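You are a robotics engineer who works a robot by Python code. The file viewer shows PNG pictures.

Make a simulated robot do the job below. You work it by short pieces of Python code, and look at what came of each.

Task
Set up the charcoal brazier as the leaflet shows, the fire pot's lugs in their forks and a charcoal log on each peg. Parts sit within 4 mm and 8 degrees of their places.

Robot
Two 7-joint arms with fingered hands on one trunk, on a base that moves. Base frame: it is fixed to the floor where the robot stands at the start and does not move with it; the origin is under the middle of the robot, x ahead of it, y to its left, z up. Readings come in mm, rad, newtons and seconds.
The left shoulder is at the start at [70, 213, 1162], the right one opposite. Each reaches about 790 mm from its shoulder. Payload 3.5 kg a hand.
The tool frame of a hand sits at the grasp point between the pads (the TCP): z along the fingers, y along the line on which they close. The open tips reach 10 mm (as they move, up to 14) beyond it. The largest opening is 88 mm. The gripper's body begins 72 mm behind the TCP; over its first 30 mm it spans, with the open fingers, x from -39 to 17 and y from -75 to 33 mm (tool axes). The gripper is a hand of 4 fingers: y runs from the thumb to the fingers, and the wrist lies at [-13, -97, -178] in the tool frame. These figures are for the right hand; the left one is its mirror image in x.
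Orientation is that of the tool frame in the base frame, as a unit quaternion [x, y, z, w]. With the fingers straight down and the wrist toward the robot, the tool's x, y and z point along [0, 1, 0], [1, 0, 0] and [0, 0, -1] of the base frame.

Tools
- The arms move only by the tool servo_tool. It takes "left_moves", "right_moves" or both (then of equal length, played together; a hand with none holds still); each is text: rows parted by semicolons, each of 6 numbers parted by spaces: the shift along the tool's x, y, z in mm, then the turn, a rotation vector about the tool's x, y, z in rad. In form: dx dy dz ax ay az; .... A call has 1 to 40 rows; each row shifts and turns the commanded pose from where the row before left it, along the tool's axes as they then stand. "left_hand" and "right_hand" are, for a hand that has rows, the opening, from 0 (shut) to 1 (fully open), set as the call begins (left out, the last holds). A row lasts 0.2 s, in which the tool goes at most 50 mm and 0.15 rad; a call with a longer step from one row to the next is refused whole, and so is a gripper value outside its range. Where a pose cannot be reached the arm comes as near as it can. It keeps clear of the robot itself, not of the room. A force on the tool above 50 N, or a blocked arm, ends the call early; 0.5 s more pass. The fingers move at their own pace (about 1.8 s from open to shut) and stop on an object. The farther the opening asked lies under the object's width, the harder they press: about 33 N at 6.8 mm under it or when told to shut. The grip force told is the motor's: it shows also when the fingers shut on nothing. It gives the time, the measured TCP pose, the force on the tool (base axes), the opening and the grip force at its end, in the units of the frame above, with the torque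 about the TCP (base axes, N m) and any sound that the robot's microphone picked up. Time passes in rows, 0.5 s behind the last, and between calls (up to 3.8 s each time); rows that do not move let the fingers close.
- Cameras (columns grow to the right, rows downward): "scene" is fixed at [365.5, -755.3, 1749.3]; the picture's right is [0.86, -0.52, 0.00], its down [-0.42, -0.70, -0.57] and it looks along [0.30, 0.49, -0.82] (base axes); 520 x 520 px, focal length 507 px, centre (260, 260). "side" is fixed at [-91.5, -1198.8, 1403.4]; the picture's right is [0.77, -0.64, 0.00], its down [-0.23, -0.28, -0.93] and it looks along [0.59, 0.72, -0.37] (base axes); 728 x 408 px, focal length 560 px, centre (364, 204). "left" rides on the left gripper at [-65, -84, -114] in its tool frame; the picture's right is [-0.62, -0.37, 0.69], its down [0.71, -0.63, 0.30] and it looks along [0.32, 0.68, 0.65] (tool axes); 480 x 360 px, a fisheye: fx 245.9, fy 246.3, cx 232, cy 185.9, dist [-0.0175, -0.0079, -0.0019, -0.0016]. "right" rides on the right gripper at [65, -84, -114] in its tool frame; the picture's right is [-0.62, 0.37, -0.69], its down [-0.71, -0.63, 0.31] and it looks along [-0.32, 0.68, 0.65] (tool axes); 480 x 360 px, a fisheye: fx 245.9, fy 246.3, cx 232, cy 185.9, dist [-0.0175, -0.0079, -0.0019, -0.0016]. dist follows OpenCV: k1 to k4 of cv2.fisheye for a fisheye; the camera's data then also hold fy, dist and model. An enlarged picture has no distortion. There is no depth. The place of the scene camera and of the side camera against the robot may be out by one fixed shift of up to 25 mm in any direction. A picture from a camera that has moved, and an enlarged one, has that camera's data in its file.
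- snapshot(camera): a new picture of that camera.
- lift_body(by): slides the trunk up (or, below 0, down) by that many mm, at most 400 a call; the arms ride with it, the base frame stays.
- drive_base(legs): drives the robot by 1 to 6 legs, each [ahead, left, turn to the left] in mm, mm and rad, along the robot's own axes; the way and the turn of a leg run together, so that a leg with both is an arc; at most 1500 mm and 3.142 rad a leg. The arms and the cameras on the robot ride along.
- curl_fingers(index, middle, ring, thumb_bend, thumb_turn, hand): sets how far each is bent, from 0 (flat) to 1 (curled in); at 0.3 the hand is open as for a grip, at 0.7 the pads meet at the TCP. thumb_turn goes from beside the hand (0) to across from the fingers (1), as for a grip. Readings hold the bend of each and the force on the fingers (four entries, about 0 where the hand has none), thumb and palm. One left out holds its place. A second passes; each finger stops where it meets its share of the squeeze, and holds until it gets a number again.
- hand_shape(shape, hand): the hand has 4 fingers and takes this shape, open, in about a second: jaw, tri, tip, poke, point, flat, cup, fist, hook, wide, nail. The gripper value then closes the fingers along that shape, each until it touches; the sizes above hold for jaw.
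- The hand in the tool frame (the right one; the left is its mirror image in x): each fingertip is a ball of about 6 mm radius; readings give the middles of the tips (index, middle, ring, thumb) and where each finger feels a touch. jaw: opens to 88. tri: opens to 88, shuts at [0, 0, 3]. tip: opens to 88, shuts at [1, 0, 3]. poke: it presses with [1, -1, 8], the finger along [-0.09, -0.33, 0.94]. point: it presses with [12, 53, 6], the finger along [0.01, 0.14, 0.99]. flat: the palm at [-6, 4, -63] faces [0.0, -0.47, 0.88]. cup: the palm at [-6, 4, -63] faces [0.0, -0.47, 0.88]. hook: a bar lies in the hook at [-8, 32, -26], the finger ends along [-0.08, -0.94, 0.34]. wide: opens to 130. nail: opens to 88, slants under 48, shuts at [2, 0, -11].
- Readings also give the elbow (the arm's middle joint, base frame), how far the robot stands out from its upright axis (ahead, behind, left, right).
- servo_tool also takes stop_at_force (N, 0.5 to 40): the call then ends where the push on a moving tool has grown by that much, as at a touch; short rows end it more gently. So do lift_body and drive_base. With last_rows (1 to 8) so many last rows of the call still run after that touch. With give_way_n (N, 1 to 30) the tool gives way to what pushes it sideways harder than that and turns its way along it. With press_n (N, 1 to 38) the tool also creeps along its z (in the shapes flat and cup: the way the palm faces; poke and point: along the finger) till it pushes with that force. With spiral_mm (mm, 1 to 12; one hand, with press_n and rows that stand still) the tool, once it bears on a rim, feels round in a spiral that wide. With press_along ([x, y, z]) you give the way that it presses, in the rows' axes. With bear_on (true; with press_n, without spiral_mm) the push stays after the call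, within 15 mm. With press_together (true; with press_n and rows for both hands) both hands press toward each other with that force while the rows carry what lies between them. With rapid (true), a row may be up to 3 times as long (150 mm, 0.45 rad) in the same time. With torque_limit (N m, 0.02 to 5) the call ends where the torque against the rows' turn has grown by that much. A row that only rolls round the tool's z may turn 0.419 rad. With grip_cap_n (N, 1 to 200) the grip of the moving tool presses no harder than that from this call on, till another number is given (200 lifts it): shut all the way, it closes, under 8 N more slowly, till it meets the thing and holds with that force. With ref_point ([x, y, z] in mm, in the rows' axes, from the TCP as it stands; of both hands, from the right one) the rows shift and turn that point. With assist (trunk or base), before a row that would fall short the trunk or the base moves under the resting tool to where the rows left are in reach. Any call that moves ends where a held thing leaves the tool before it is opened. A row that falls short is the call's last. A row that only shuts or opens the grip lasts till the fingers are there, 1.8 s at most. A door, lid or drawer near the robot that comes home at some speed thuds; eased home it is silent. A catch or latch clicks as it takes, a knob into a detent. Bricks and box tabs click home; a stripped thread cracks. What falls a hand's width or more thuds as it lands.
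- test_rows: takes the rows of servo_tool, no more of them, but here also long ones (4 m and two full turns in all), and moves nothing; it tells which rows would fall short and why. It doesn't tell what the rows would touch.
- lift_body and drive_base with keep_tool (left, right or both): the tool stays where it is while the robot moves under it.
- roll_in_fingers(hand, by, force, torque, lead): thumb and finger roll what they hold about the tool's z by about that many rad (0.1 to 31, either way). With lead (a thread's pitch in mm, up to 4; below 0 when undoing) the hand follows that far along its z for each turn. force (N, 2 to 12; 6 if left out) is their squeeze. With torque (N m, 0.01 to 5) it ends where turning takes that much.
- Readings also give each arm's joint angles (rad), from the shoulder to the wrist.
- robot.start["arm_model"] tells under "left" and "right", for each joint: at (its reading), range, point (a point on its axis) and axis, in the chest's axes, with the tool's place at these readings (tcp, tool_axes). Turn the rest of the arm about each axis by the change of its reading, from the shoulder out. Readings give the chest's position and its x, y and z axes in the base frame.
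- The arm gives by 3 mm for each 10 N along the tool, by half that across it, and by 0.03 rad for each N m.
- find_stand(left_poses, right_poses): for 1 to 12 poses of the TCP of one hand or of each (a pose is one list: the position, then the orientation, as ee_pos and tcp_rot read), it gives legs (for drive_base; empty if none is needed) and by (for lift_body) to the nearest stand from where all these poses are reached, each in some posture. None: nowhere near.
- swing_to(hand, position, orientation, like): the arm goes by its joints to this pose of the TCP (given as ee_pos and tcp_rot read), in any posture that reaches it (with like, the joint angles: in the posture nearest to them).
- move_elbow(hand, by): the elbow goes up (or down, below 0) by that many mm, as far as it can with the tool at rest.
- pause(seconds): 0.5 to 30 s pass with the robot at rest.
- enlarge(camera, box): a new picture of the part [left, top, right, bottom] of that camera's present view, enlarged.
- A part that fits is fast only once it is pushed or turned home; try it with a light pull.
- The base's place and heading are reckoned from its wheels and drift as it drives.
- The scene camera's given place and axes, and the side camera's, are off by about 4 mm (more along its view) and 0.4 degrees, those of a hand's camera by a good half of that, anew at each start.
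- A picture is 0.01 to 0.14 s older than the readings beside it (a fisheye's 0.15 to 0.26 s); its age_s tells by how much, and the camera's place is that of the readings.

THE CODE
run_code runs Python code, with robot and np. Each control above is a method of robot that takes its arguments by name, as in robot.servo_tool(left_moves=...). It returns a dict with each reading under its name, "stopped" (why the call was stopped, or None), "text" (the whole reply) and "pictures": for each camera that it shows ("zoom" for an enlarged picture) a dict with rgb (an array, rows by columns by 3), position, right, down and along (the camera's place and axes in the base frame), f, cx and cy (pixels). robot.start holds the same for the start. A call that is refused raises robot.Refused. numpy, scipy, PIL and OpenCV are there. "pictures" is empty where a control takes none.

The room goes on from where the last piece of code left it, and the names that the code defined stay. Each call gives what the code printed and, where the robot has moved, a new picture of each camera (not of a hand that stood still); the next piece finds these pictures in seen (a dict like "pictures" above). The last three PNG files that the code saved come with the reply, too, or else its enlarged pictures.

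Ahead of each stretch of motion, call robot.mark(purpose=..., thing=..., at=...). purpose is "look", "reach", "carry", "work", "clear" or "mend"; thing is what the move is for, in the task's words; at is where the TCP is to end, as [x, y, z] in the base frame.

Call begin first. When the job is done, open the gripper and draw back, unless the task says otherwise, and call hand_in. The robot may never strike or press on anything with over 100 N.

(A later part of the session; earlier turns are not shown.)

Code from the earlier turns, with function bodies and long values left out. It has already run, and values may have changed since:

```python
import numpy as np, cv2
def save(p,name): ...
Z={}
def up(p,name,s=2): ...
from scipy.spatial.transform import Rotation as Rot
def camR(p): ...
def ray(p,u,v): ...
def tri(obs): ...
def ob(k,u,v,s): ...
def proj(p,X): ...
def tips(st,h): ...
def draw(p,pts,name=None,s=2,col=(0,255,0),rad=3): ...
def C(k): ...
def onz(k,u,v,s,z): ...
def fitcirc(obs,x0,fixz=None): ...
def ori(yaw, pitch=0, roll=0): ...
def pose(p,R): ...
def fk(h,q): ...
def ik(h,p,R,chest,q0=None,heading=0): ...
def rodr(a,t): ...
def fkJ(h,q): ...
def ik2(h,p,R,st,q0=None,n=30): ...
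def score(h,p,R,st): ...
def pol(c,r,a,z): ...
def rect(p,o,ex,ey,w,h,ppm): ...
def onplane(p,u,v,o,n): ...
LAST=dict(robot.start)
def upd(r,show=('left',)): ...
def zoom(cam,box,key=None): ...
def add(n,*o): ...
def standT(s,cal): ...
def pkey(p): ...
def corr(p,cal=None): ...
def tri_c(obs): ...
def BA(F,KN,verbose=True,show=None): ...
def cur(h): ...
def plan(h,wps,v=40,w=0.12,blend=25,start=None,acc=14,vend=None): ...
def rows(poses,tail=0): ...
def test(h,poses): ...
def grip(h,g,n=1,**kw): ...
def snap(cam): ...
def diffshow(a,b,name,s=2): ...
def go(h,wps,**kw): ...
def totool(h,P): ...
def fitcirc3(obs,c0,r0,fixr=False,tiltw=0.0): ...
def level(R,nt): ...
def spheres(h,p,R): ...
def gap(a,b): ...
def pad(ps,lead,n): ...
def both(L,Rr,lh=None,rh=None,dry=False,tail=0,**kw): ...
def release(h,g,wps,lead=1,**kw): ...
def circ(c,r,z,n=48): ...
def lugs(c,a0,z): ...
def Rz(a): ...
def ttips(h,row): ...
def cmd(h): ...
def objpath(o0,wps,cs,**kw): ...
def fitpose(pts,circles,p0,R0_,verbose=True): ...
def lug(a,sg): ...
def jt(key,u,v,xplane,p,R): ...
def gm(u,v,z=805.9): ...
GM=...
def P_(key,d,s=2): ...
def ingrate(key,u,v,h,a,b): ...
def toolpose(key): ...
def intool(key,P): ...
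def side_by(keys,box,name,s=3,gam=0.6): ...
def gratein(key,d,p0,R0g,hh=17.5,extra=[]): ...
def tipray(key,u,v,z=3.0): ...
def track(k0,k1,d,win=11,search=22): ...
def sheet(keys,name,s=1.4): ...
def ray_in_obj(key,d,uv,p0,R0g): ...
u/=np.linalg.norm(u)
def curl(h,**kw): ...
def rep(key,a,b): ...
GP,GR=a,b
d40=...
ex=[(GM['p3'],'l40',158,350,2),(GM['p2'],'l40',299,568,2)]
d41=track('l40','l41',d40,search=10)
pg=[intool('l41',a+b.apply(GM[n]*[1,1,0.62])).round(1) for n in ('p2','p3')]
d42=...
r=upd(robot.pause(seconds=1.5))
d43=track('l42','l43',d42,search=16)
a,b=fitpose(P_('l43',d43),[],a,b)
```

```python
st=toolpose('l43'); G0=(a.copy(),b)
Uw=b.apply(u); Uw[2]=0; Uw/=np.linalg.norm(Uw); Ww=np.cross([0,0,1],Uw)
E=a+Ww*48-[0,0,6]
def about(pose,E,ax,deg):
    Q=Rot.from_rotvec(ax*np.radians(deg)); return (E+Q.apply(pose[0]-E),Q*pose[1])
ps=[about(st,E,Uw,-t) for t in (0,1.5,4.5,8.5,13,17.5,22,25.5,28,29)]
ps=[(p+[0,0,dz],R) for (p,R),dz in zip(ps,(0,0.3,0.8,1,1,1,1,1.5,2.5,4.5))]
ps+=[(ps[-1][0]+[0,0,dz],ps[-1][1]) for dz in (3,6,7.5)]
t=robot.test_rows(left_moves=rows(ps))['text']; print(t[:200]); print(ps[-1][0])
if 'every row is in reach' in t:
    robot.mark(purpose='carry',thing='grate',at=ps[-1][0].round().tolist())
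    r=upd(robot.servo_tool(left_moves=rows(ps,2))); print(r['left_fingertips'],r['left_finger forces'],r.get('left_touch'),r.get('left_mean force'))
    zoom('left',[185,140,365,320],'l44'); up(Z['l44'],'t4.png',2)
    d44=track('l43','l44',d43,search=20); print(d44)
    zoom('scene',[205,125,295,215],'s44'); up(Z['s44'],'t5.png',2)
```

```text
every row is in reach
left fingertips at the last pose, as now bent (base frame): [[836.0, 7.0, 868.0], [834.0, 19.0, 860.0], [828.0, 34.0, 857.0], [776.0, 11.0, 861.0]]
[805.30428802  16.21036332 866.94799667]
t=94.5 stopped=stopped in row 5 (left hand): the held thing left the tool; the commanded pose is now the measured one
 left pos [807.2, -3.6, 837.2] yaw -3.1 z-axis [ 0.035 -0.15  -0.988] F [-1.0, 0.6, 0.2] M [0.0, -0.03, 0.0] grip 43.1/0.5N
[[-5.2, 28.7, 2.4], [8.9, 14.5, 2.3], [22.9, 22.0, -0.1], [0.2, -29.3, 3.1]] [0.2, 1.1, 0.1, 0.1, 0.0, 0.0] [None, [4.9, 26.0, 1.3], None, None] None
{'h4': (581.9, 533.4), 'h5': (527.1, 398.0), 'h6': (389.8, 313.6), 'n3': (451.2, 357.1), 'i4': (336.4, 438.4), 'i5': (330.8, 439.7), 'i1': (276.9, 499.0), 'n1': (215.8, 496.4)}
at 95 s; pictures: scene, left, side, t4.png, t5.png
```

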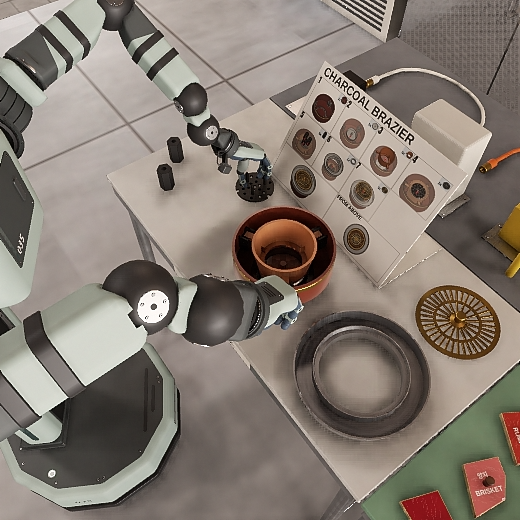

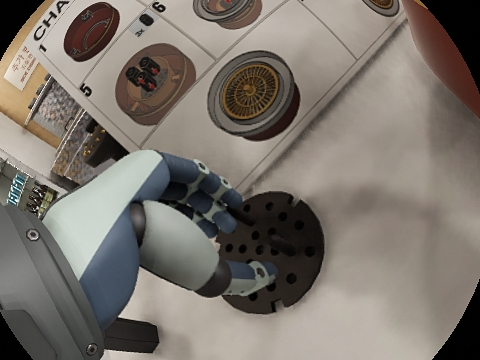

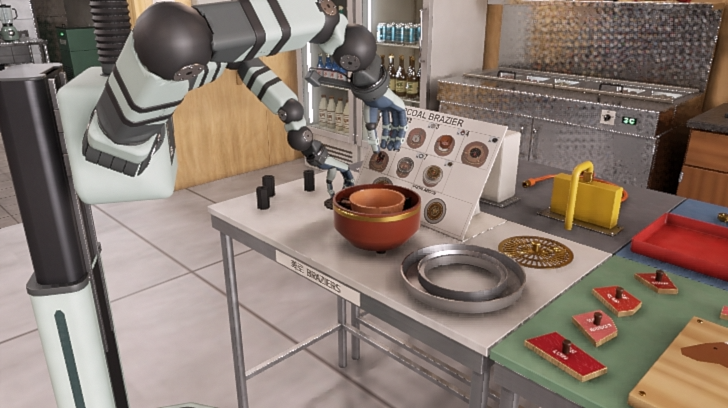

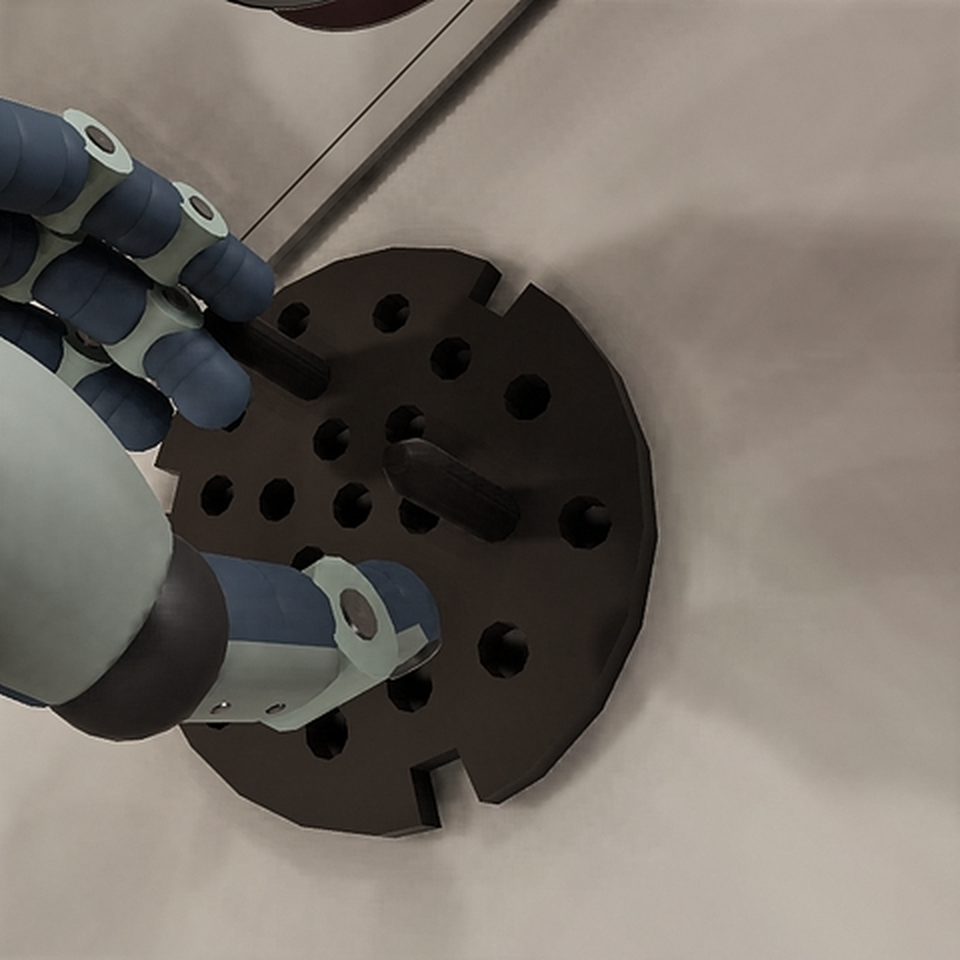

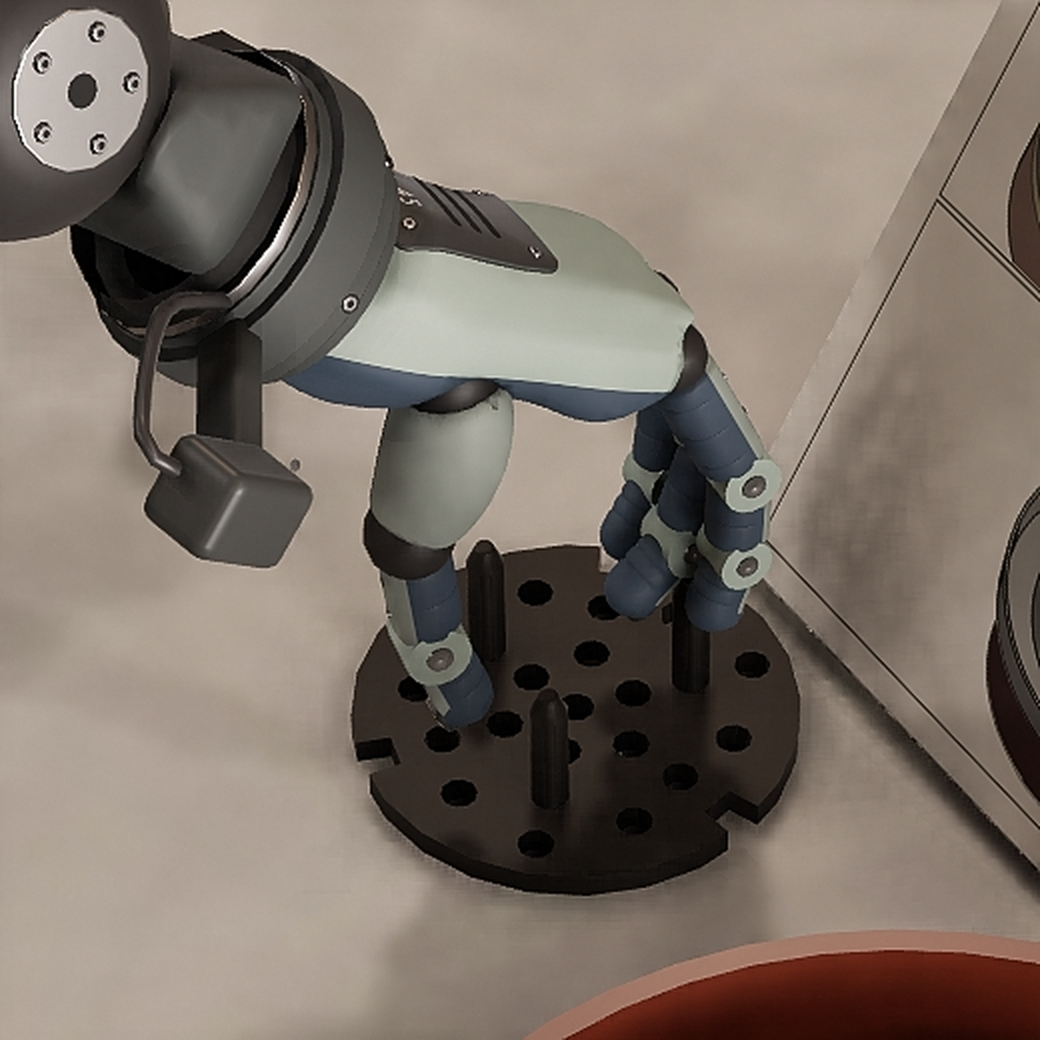

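```python
d44=dict(h4=(585,522),h5=(528,396),h6=(391,313),n3=(450,358),i5=(332,439),i1=(277,499),n1=(217,495),c=(352,505),h3=(503,649))
ex=[(GM['p2'],'l44',397,459,2)]
a,b=fitpose(P_('l44',d44)+ex,[],GP,Rot.from_euler('z',42,degrees=True)); GP,GR=a,b; rep('l44',a,b); print(toolpose('l44')[0], b.as_euler('zyx',degrees=True))
def onx(key,u_,v_,x):
    p,R=toolpose(key); return R.inv().apply(onplane(C(key),u_/2,v_/2,p+R.apply([x,0,0]),R.apply([1,0,0]))-p).round(1)
print('index  tip/DIP/PIP')
for key,t,dp,pp in (('l40',(224,248),(189,183),(95,129)),('l37',(238,275),(201,199),(101,138)),('l39',(257,308),(218,228),(115,157))):
    print(key,onx(key,*t,-5.5),onx(key,*dp,-12.5),onx(key,*pp,-14.5))
print('middle tip/DIP')
for key,t,dp in (('l37',(203,352),(157,278)),('l38',(203,352),(158,280)),('l39',(215,403),(175,310)),('l44',(216,394),(176,299))):
    print(key,onx(key,*t,8.7),onx(key,*dp,2.2))
print('thumb IP')
for key,dp in (('l34',(349,530)),('l40',(380,658)),('l37',(380,642)),('l44',(359,614))): print(key,onx(key,*dp,-7.5))
print('ring DIP',onx('l40',58,287,16),onx('l40',107,350,22.5),onx('l43',88,339,16),onx('l43',140,415,22.5))
```

```text
pose [809.8   4.3 804. ] rot vs nominal (deg) [ 0.2 -0.3  4.9] res [-0.1 -0.  -0.2  0.   0.1 -0.   0.1 -0.1 -0.1  0.1 -0.  -0.   0.   0.   0.1 -0.1  0.1  0.2  0.1 -0.1]
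centre [809.8   4.3 804. ] tilt about chord -0.2 along chord -0.4 chord heading 16.9 lowest z 797.6
pegs in tool [array([ -9. , -16.3,  26.7]), array([ 6.5, 26. , 26.1])]
tips height [33.5 30.9 31.5 29.7] along [ -1.1  -9.6   2.3 -53.7] lateral [-8.1  9.9 20.7 16.7]
[807.7688625   -2.68454295 837.87310719] [46.85193343 -0.31546575  0.2540325 ]
index  tip/DIP/PIP
l40 [-5.5 35.2  3.8] [-12.5  37.9  -9.1] [-14.5  37.  -30.4]
l37 [-5.5 28.2  3.4] [-12.5  34.2  -8.2] [-14.5  34.9 -30. ]
l39 [-5.5 20.4  3.6] [-12.5  27.1  -8. ] [-14.5  30.9 -28.9]
middle tip/DIP
l37 [ 8.7 24.6  5.9] [ 2.2 31.2 -7. ]
l38 [ 8.7 24.6  5.9] [ 2.2 30.8 -7. ]
l39 [ 8.7 12.4  2.5] [ 2.2 24.  -6.3]
l44 [ 8.7 14.7  3.9] [ 2.2 27.2 -4.6]
thumb IP
l34 [ -7.5 -41.  -12.4]
l40 [ -7.5 -42.3 -14.7]
l37 [ -7.5 -40.3 -13.1]
l44 [ -7.5 -37.  -14.4]
ring DIP [ 16.   40.3 -14.3] [22.5 36.1 -0.3] [ 16.   28.8 -12. ] [22.5 21.5  1.4]
at 95 s; pictures: none, as the robot has not moved
```

```python
def notchgrip(a,b,rT=53.0,nT=5.5,T=np.array([-0.6,-50.3,0.7]),pitch=10.8,slant=6.5):
    e=b.apply(GM['p3']*[1,1,0]); e[2]=0; e/=np.linalg.norm(e); hd=np.degrees(np.arctan2(e[1],e[0]))
    R=ori(hd-slant,pitch,0)
    return a-e*rT+[0,0,nT-6]-R.apply(T),R,e
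pT,Rg,e_=notchgrip(GP,GR); print(pT.round(1))
st=toolpose('l44')
robot.mark(purpose='mend',thing='grate',at=(pT+[0,0,8]).round().tolist())
top=(st[0]+[0,0,15],st[1])
r=go('left',[top],start=st,v=12,acc=9)
hov=(pT+[0,0,8],Rg)
ps=plan('left',[(pT+[0,0,38],Rg),hov],start=top,v=9,w=0.075,acc=6,blend=10); print(len(ps)-1,[round(p[2]) for p,_ in ps])
r=upd(robot.servo_tool(left_moves=rows(ps,1),left_hand=1.0,grip_cap_n=26)); print(r['left_fingertips'],r['left_finger forces'])
zoom('left',[185,140,385,340],'l45')
draw(C('l45'),np.array([GP+GR.apply(v) for v in GM.values()]),'u1.png')
print({n:tuple((proj(C('l45'),GP+GR.apply(v))[0]*2).round().astype(int).tolist()) for n,v in GM.items()})
zoom('scene',[205,135,295,225],'s45'); up(Z['s45'],'u2.png',2)
```

```text
[804.8   0.4 813.6]
t=95.7 stopped=None
 left pos [806.5, -0.3, 852.7] yaw -3.0 z-axis [ 0.035 -0.153 -0.988] F [0.1, 0.1, 0.3] M [0.02, 0.02, -0.02] grip 45.5/0.0N
  rows 3 err [-1.3  2.4 -0.2] [-0.2   0.16  0.19]
  > left joints allow a turn about the tool's z of: [4.189, -1.92]
  vs chain [-0.9 10.8 25.2] [-8.74 -0.67 -0.87]
10 [853, 853, 853, 852, 852, 851, 845, 836, 829, 824, 822]
t=98.2 stopped=None
 left pos [803.7, 1.0, 822.4] yaw -19.2 z-axis [ 0.169 -0.063 -0.984] F [-0.8, 0.1, -0.3] M [0.0, 0.03, -0.03] grip 79.1/0.0N
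[[-4.8, 49.4, 1.7], [9.0, 50.4, 3.0], [23.3, 51.4, 0.5], [-0.4, -50.2, 1.3]] [0.0, 0.0, 0.1, 0.1, 0.0, 0.1]
{'c': (268, 383), 'h1': (160, 497), 'h2': (280, 574), 'h3': (402, 445), 'h4': (442, 316), 'h5': (380, 243), 'h6': (273, 229), 'h7': (204, 267), 'h8': (168, 355), 'n1': (168, 421), 'n2': (336, 505), 'n3': (320, 241), 'i1': (212, 404), 'i2': (244, 448), 'i3': (319, 363), 'i4': (296, 306), 'i5': (245, 341), 'p1': (90, 475), 'p2': (254, 279), 'p3': (115, 250), 'N1+': (115, 462), 'N1-': (119, 420), 'N2+': (411, 578), 'N2-': (368, 621), 'N3+': (333, 160), 'N3-': (367, 161)}
at 99 s; pictures: scene, left, side, u1.png, u2.png
```

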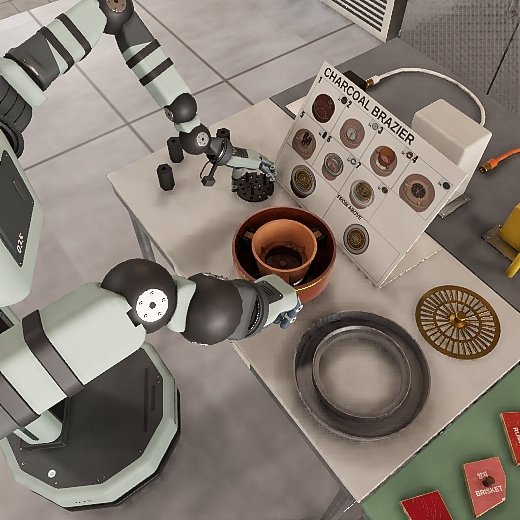

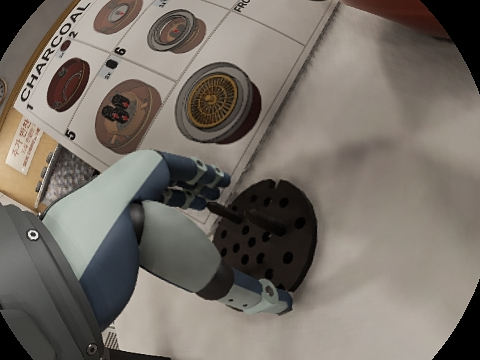

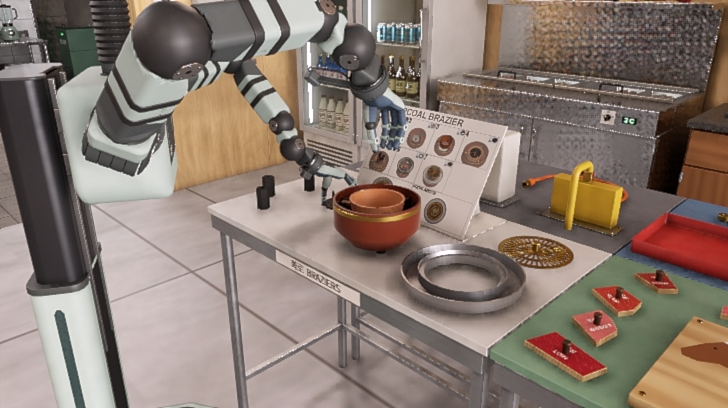

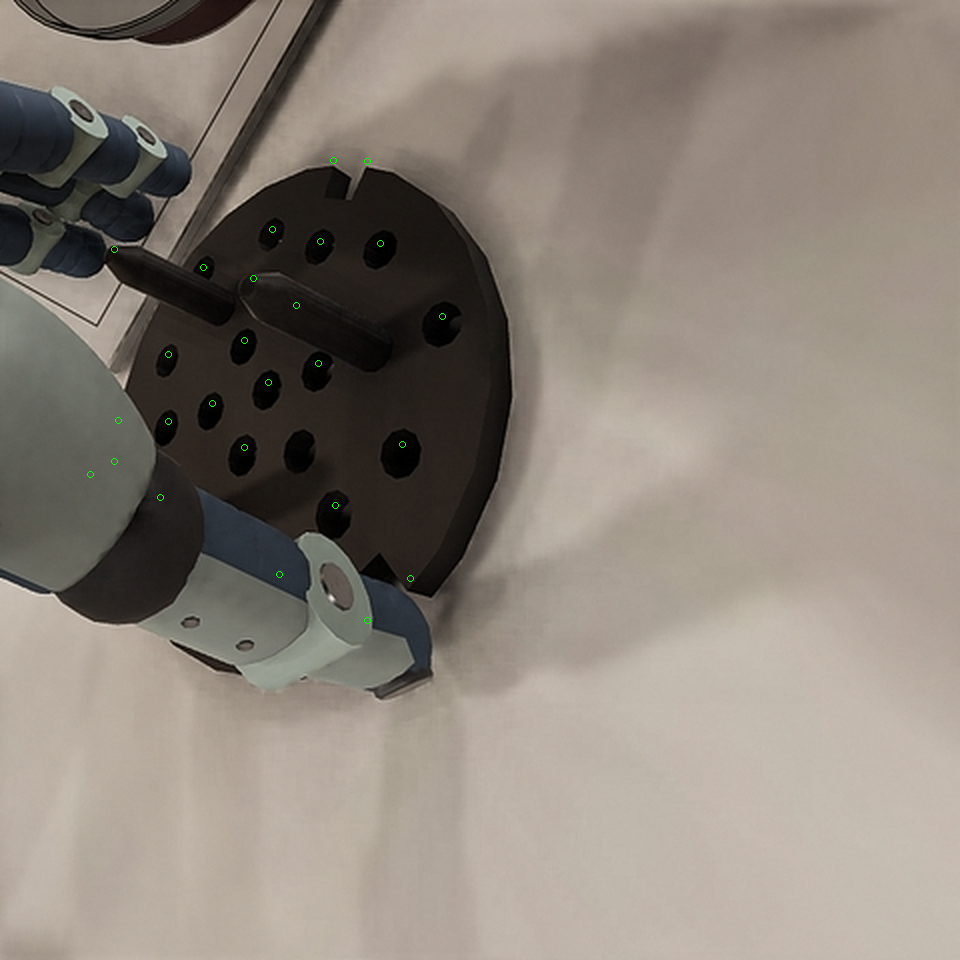

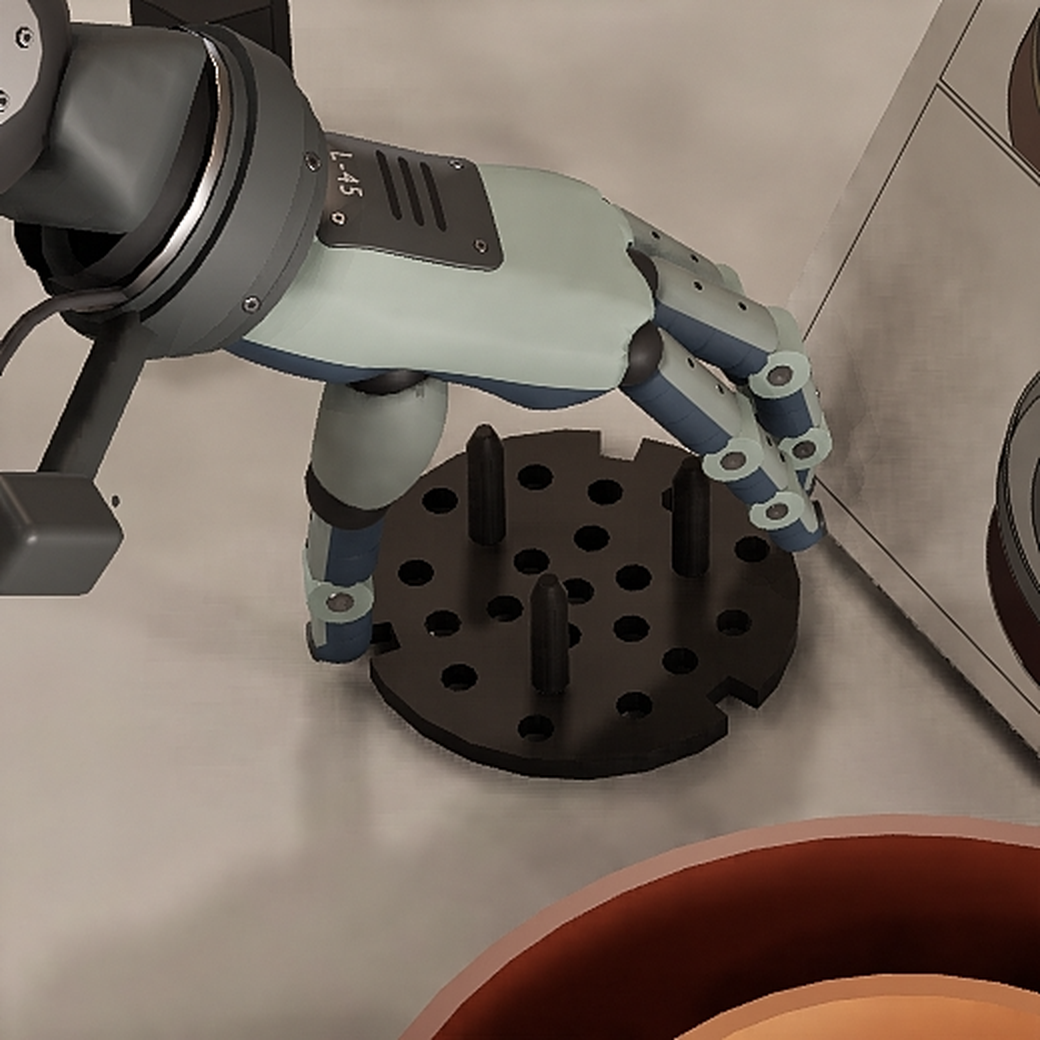

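```python
d45=dict(h4=(441,324),h5=(380,249),h6=(272,234),n3=(320,246),i5=(243,347),i1=(210,411),c=(266,390),h3=(401,453),n2=(334,514),h8=(167,360),i2=(242,455),i3=(317,371))
ex=[(GM['p2'],'l45',251,289,2),(GM['p3'],'l45',113,258,2)]
a,b=fitpose(P_('l45',d45)+ex,[],GP,GR); print(toolpose('l45')[0])
CO=np.array([0.6,0.9,0.0])   # readings minus hand camera, tool axes
eG=GM['p3']*[1,1,0]/26; fG=np.cross([0,0,1],eG)
def repN(key,a,b,T=None):
    tp,tR=toolpose(key); T=np.array(LAST['left_fingertips'] if T is None else T)
    Wg=b.inv().apply(tp+tR.apply(T-CO)-a); ev=b.apply(eG); fv=b.apply(fG)
    print('centre',a.round(1),'heading %.1f pitch(far side up) %.1f roll(left up) %.1f'%(np.degrees(np.arctan2(ev[1],ev[0])),np.degrees(np.arcsin(ev[2])),np.degrees(np.arcsin(fv[2]))))
    print('tips e',(Wg@eG).round(1),'f',(Wg@fG).round(1),'n',(Wg[:,2]+6).round(1))
    print('p3 in tool (h10)',(intool(key,a+b.apply(GM['p3']*[1,1,1/3]))+CO).round(1),'notch mouth',(intool(key,a+b.apply(-48.5*eG+[0,0,-1.5]))+CO).round(1))
repN('l45',a,b)
```

```text
pose [808.9   5.5 804.2] rot vs nominal (deg) [-0.3  0.  -0.2] res [ 0.   0.1 -0.2  0.1 -0.1  0.1 -0.2  0.2  0.1 -0.   0.1 -0.1  0.2 -0.1 -0.1  0.2  0.1  0.1 -0.   0.   0.2 -0.   0.1 -0.1 -0.  -0.2 -0.2 -0.4]
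[803.57932566   0.77424987 821.16372053]
centre [808.9   5.5 804.2] heading -13.3 pitch(far side up) 0.3 roll(left up) -0.0
tips e [ 43.2  45.9  47.9 -53.9] f [-16.1  -2.5  11.7  -1.6] n [29.8 28.7 31.3 12.8]
p3 in tool (h10) [ 9.5 28.5 11.8] notch mouth [  1.8 -46.5  10.3]
at 99 s; pictures: none, as the robot has not moved
```

```python
st=toolpose('l45'); ev=b.apply(eG); ev[2]=0; fv=np.cross([0,0,1],ev)
P3=a+b.apply(GM['p3']*[1,1,1/3])
q=about(st,P3,np.array([0,0,1.]),-0.6); q=(q[0]+1.3*fv+1.2*ev,q[1])
ps=[st,(q[0]+[0,0,-2.5],q[1]),(q[0]+[0,0,-5.5]+0.4*ev,q[1]),(q[0]+[0,0,-8]+0.8*ev,q[1]),(q[0]+[0,0,-9.7]+1.2*ev,q[1]),(q[0]+[0,0,-10.7]+1.5*ev,q[1])]
robot.mark(purpose='reach',thing='grate',at=ps[-1][0].round().tolist())
r=upd(robot.servo_tool(left_moves=rows(ps,2),stop_at_force=8)); print(r['left_fingertips'],r['left_finger forces'],r.get('left_touch'),r.get('left_mean force'))
zoom('left',[185,140,385,340],'l46')
pr={n:tuple(proj(C('l46'),a+b.apply(GM[n]))[0]*2) for n in d45}
def refine(k0,d0,k1,pr,search=7):
    # template from k0 at d0, searched in k1 near the predicted places
    A=np.log(cv2.cvtColor(Z[k0]['rgb'],cv2.COLOR_RGB2GRAY).astype(np.float32)+8); B=np.log(cv2.cvtColor(Z[k1]['rgb'],cv2.COLOR_RGB2GRAY).astype(np.float32)+8); out={}; win=11
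    for n,(u_,v_) in d0.items():
        U,V=pr[n]; t=cv2.getRectSubPix(A,(2*win+1,)*2,(u_/2-.5,v_/2-.5)); S=cv2.getRectSubPix(B,(2*(win+search)+1,)*2,(U/2-.5,V/2-.5))
        m=cv2.matchTemplate(S,t,cv2.TM_CCOEFF_NORMED); j,i=np.unravel_index(m.argmax(),m.shape)
        if m.max()<0.75 or not(0<i<m.shape[1]-1 and 0<j<m.shape[0]-1): continue
        f=lambda a,b,c:0.5*(a-c)/(a-2*b+c)
        out[n]=(round(float(U+2*(i+f(*m[j,i-1:i+2])-search)),1),round(float(V+2*(j+f(*m[j-1:j+2,i])-search)),1))
    return out
d46=refine('l45',d45,'l46',pr,10); print(d46)
a,b=fitpose(P_('l46',d46),[],a,b); print(toolpose('l46')[0]); repN('l46',a,b)
draw(C('l46'),np.array([a+b.apply(v) for v in GM.values()]),'u3.png')
zoom('scene',[205,135,295,225],'s46'); up(Z['s46'],'u4.png',2)
```

```text
t=101.4 stopped=stopped in row 7 (left hand): the force on the tool changed by as much as was asked; the commanded pose now lies on the row's line, as far along as the tool got
 left pos [806.0, -0.8, 815.7] yaw -20.2 z-axis [ 0.155 -0.065 -0.986] F [-1.7, 0.3, 2.0] M [0.07, 0.14, -0.01] grip 76.7/0.1N
[[-4.8, 49.4, 1.7], [9.0, 50.4, 3.0], [23.3, 51.4, 0.5], [-1.2, -47.6, 0.6]] [0.1, 0.1, 0.0, 0.0, 4.4, 0.0] [None, None, None, [-2.8, -51.5, 5.6]] [-0.82, 0.36, 7.71]
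{'h5': (359.3, 233.4), 'h6': (250.5, 222.6), 'n3': (298.7, 233.2), 'i5': (222.2, 336.7), 'i1': (189.1, 402.9), 'c': (245.5, 379.8), 'n2': (315.6, 503.1), 'h8': (145.0, 353.4), 'i2': (221.8, 446.6), 'i3': (297.4, 358.1)}
pose [812.4   5.2 805.9] rot vs nominal (deg) [0.3 0.1 0.3] res [ 0.   0.  -0.   0.  -0.  -0.   0.   0.1 -0.  -0.   0.2 -0.1 -0.1  0.1 -0.1  0.   0.  -0.  -0.  -0. ]
[808.07130034   1.1912482  816.21307231]
centre [812.4   5.2 805.9] heading -13.0 pitch(far side up) 0.1 roll(left up) 0.2
tips e [ 43.8  46.7  49.  -50.8] f [-16.2  -2.6  11.5  -0.8] n [23.  21.8 24.3  7.5]
p3 in tool (h10) [ 9.1 28.9  5. ] notch mouth [ -0.1 -45.9   3.9]
at 102 s; pictures: scene, left, side, u3.png, u4.png
```

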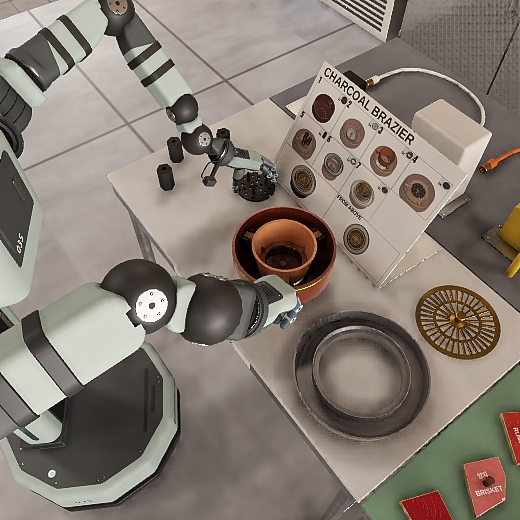

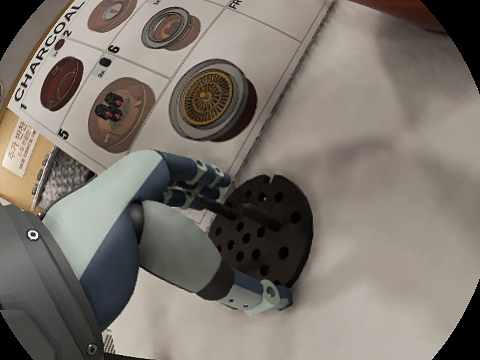

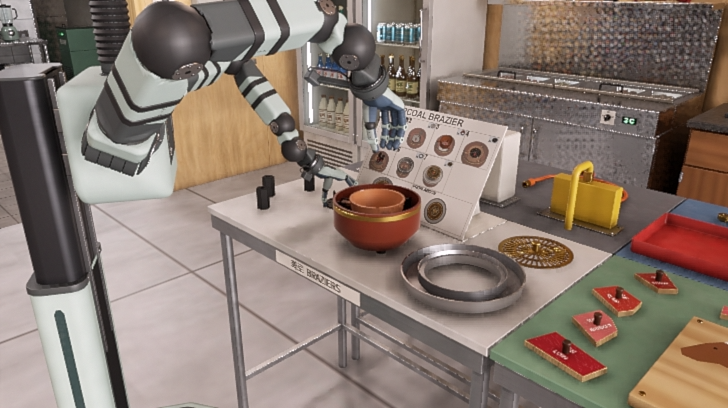

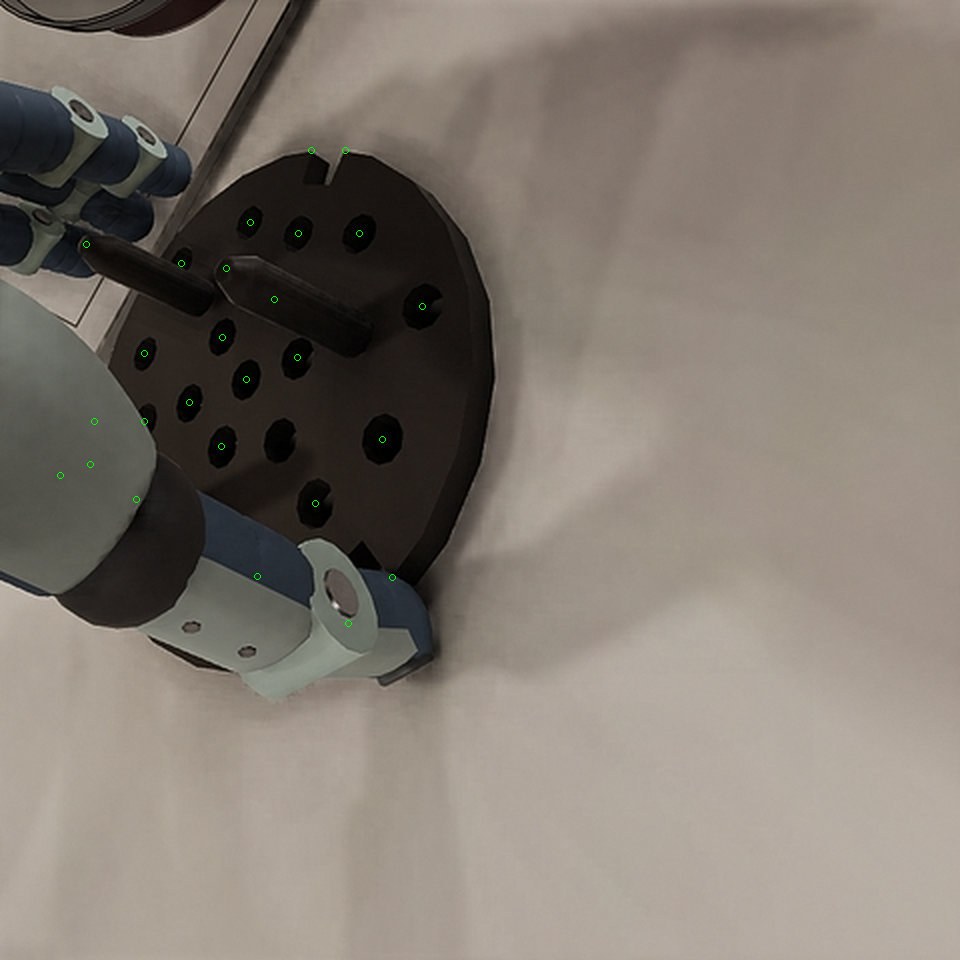

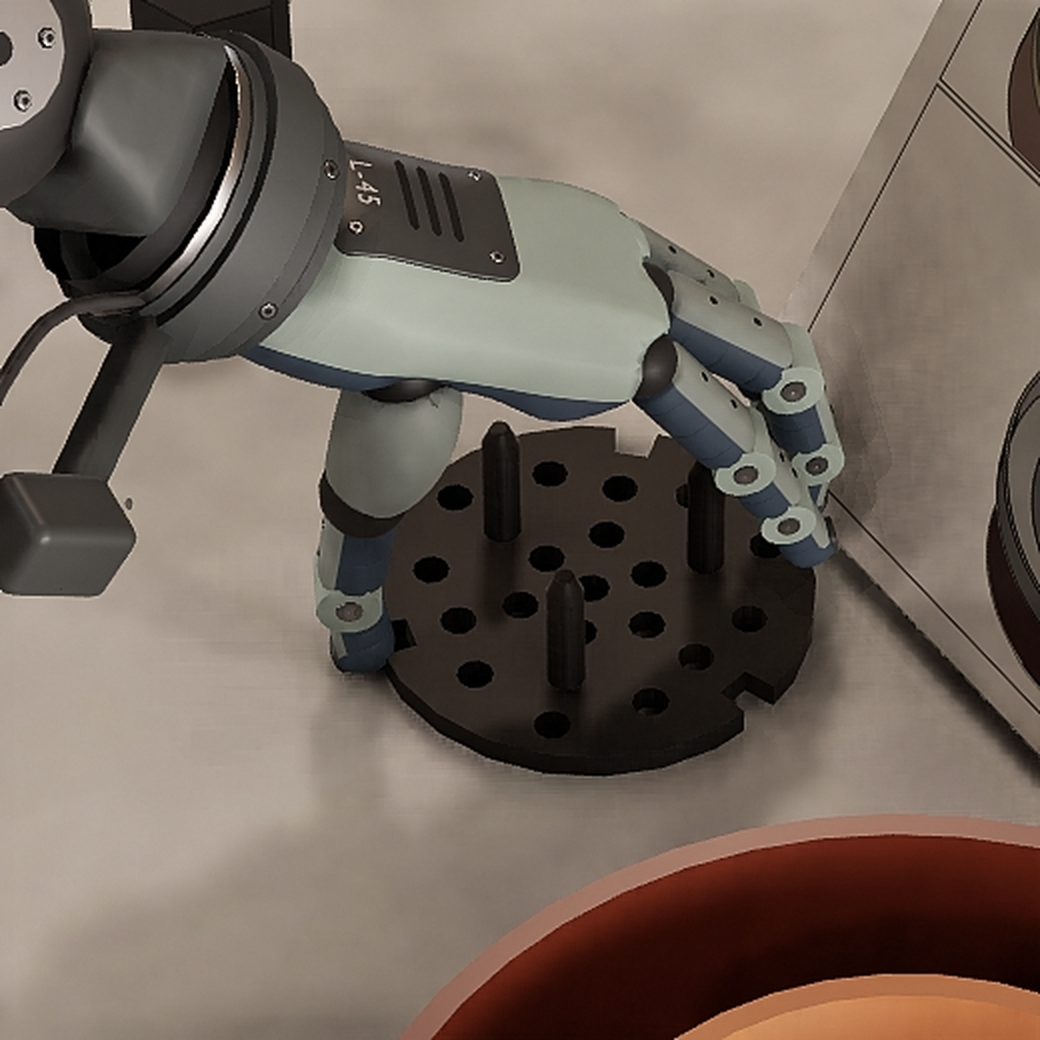

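```python
st=toolpose('l46'); ev=b.apply(eG); ev[2]=0; fv=np.cross([0,0,1],ev)
Tw=st[0]+st[1].apply([-1.2,-48.5,6])
q=about(st,Tw,np.array([0,0,1.]),0.7); q=about(q,Tw,fv,2.0)
print('fingers drop',(q[0]+q[1].apply([9,32,5])-st[0]-st[1].apply([9,32,5])).round(1))
ps=[st,(q[0]+[0,0,-1.2],q[1]),(q[0]+[0,0,-3.2]-0.6*ev,q[1]),(q[0]+[0,0,-4.8]-1.2*ev,q[1])]
r=upd(robot.servo_tool(left_moves=rows(ps,2))); print(r['left_fingertips'],r['left_finger forces'],r.get('left_touch'),r.get('left_mean force'))
zoom('left',[185,140,385,340],'l47')
pr={n:tuple(proj(C('l47'),a+b.apply(GM[n]))[0]*2) for n in d46}
d47=refine('l46',d46,'l47',pr,12); print(d47)
a,b=fitpose(P_('l47',d47),[],a,b); print(toolpose('l47')[0]); repN('l47',a,b)
draw(C('l47'),np.array([a+b.apply(v) for v in GM.values()]),'u5.png')
zoom('scene',[205,135,295,225],'s47'); up(Z['s47'],'u6.png',2)
```

```text
fingers drop [ 0.7  0.8 -2.8]
t=105.6 stopped=None
 left pos [806.9, -0.3, 813.4] yaw -19.3 z-axis [ 0.123 -0.06  -0.991] F [1.2, 0.6, 12.2] M [0.17, 0.57, -0.02] grip 77.1/0.2N
[[-4.8, 49.4, 1.7], [9.0, 50.4, 3.0], [23.3, 51.4, 0.5], [1.0, -48.6, 1.1]] [0.0, 0.0, 0.0, 0.0, 12.9, 0.0] [None, None, None, [-2.0, -51.3, 5.4]] [0.0, -0.26, 11.59]
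{'h5': (353.0, 231.1), 'h6': (241.8, 216.7), 'n3': (291.1, 229.2), 'i5': (213.3, 332.1), 'i1': (179.8, 398.1), 'c': (236.6, 377.0), 'n2': (308.1, 502.7), 'h8': (134.7, 346.6), 'i2': (212.9, 443.4), 'i3': (289.8, 356.3)}
pose [812.8   3.9 805.1] rot vs nominal (deg) [ 0.2  0.1 -0.3] res [-0.   0.  -0.   0.  -0.  -0.   0.   0.1 -0.  -0.   0.2 -0.2 -0.1  0.1 -0.1  0.1  0.  -0.  -0.  -0.1]
[808.29552128  -0.41970374 813.79811509]
centre [812.8   3.9 805.1] heading -13.3 pitch(far side up) -0.1 roll(left up) 0.4
tips e [ 44.   46.7  48.9 -51.9] f [-15.7  -2.1  12.1   0.4] n [19.9 18.5 20.8  6.7]
p3 in tool (h10) [ 8.9 29.5  2.4] notch mouth [  1.  -45.5   3.8]
at 106 s; pictures: scene, side, u5.png, u6.png
```

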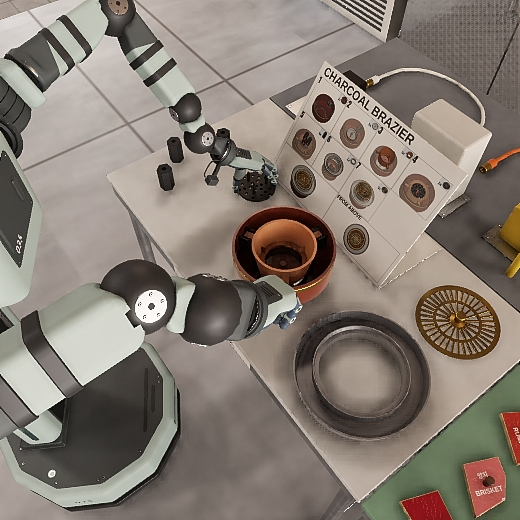

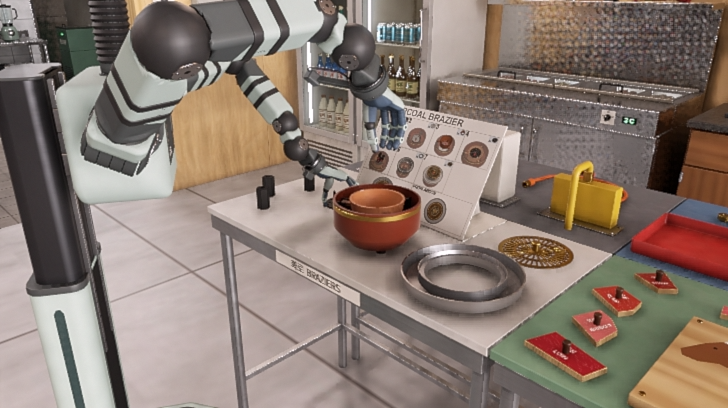

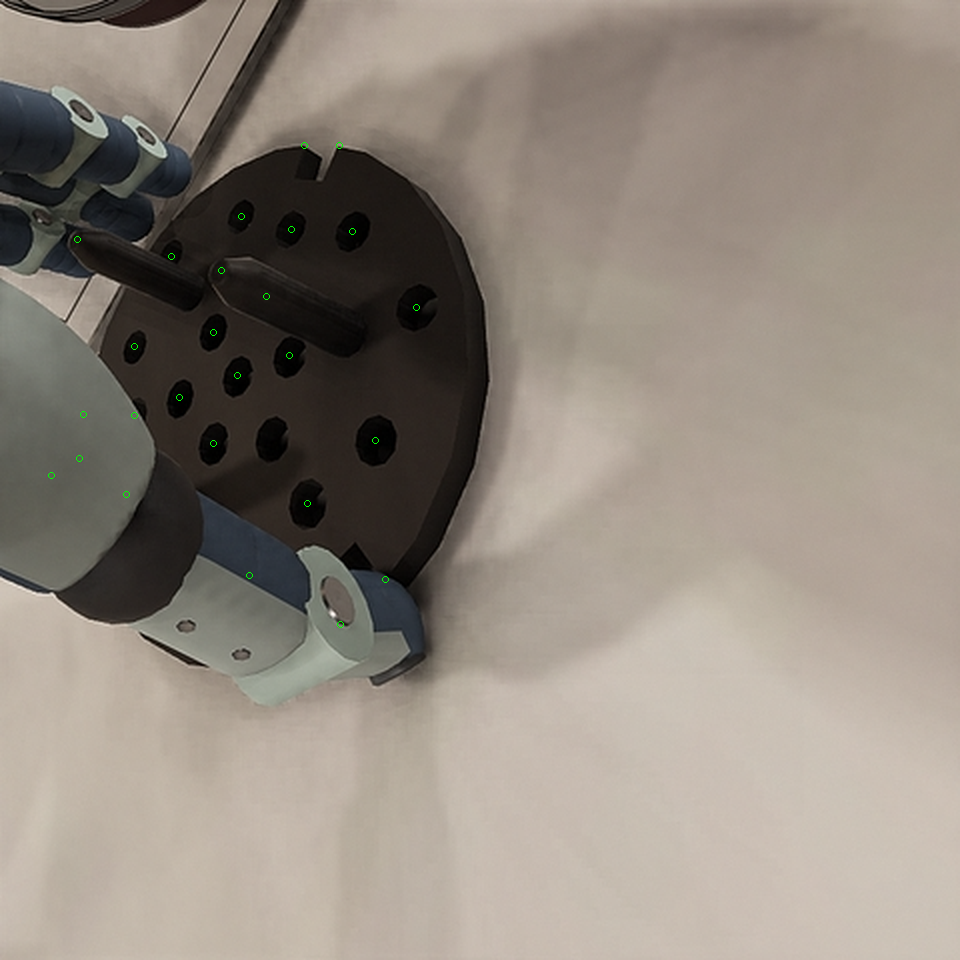

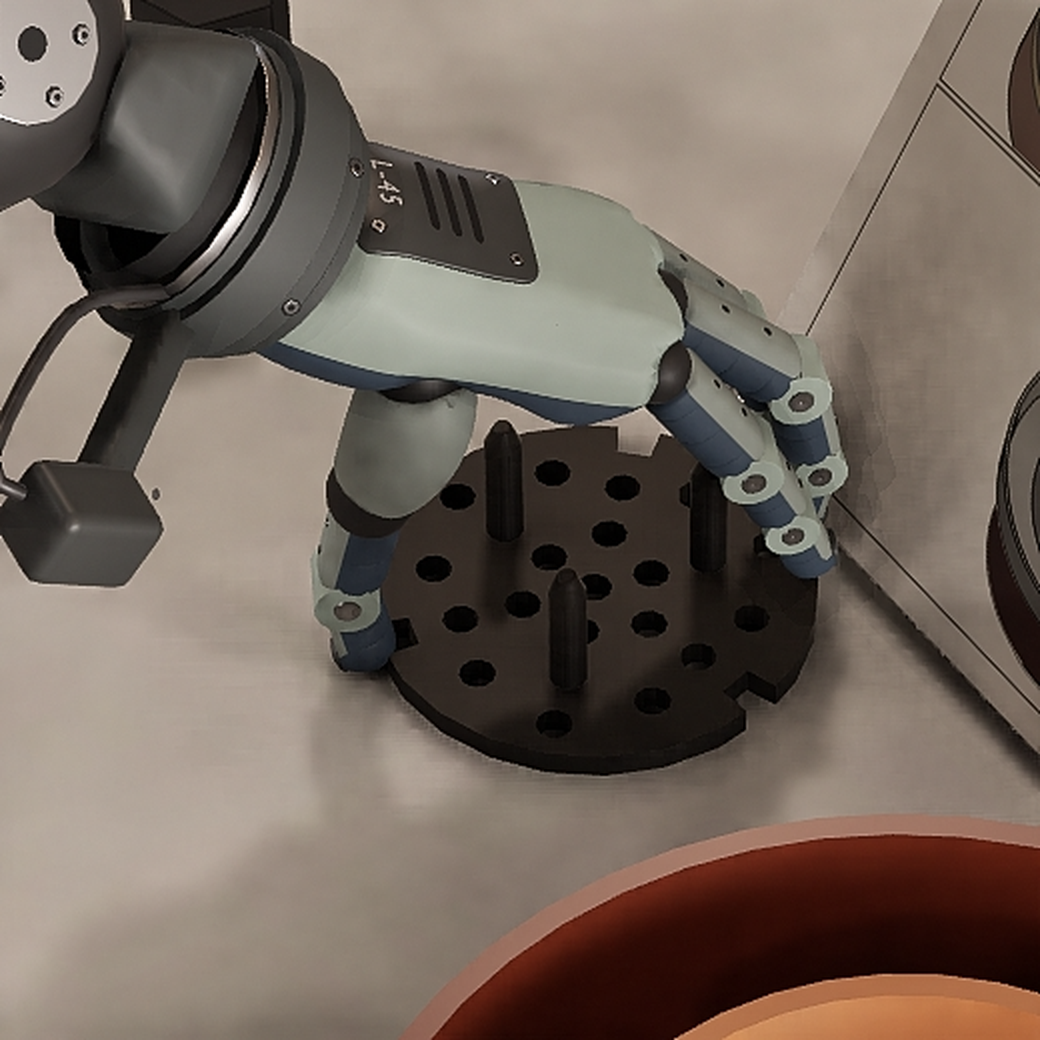

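```python
r=curl('left',index=0.47,middle=0.55,ring=0.52)
r=upd(robot.pause(seconds=0.6)); print(r['left_fingertips'],r['left_finger forces'],r.get('left_touch'),r.get('left_mean force'),r['left_bend'])
zoom('left',[185,140,385,340],'l48')
pr={n:tuple(proj(C('l48'),a+b.apply(GM[n]-3.5*eG))[0]*2) for n in d47}
d48=refine('l47',d47,'l48',pr,12); print(d48)
a,b=fitpose(P_('l48',d48),[],a,b); print(toolpose('l48')[0]); repN('l48',a,b)
draw(C('l48'),np.array([a+b.apply(v) for v in GM.values()]),'u7.png')
zoom('scene',[205,135,295,225],'s48'); up(Z['s48'],'u8.png',2)
```

```text
t=109.7 stopped=None
 left pos [808.3, -0.1, 813.6] yaw -19.5 z-axis [ 0.126 -0.057 -0.99 ] F [4.7, 2.1, 10.3] M [0.14, 0.5, -0.1] grip 65.8/14.5N
  tips [[-4.8, 32.5, 4.3], [9.8, 30.0, 3.0], [22.8, 26.2, 0.1], [-0.9, -49.2, 1.2]] 
  forces [0.0, 7.6, 0.1, 0.1, 21.6, 0.0] bend [0.46, 0.48, 0.52, 0.36, 0.97] 
  touch [None, [8.0, 26.1, 3.6], None, [-2.1, -50.6, 3.3]]
t=110.3 stopped=None
 left pos [808.3, -0.4, 813.5] yaw -19.4 z-axis [ 0.125 -0.056 -0.991] F [4.9, 0.8, 10.1] M [0.17, 0.47, -0.05] grip 65.9/13.6N
[[-5.2, 31.3, 2.7], [9.7, 28.9, 3.1], [22.8, 26.2, 0.1], [-1.4, -49.6, 1.0]] [0.0, 7.2, 0.0, 0.0, 20.1, 0.1] [None, [7.5, 26.0, 3.3], None, [-2.4, -51.9, 3.1]] [4.43, 0.45, 9.93] [0.47, 0.49, 0.52, 0.36, 0.97]
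{'h5': (374.0, 247.7), 'h6': (256.2, 232.2), 'n3': (308.6, 245.0), 'i5': (228.4, 352.6), 'i1': (194.8, 421.3), 'c': (253.8, 400.0), 'h8': (146.2, 367.3), 'i2': (230.5, 469.5), 'i3': (310.0, 378.8)}
pose [808.    5.7 806.6] rot vs nominal (deg) [-0.3  0.2  0.4] res [-0.   0.   0.  -0.  -0.   0.   0.   0.1 -0.1  0.   0.2 -0.2 -0.  -0.  -0.   0.1 -0.1 -0. ]
[810.92947528   0.62977507 814.82597691]
centre [808.    5.7 806.6] heading -12.9 pitch(far side up) -0.2 roll(left up) 0.1
tips e [ 33.6  33.   31.5 -45.7] f [-13.5   1.5  14.9  -0.5] n [16.  15.1 17.6  6.1]
p3 in tool (h10) [ 7.4 22.3  1.1] notch mouth [ -1.2 -52.6   2.1]
at 110 s; pictures: scene, left, side, u7.png, u8.png
```

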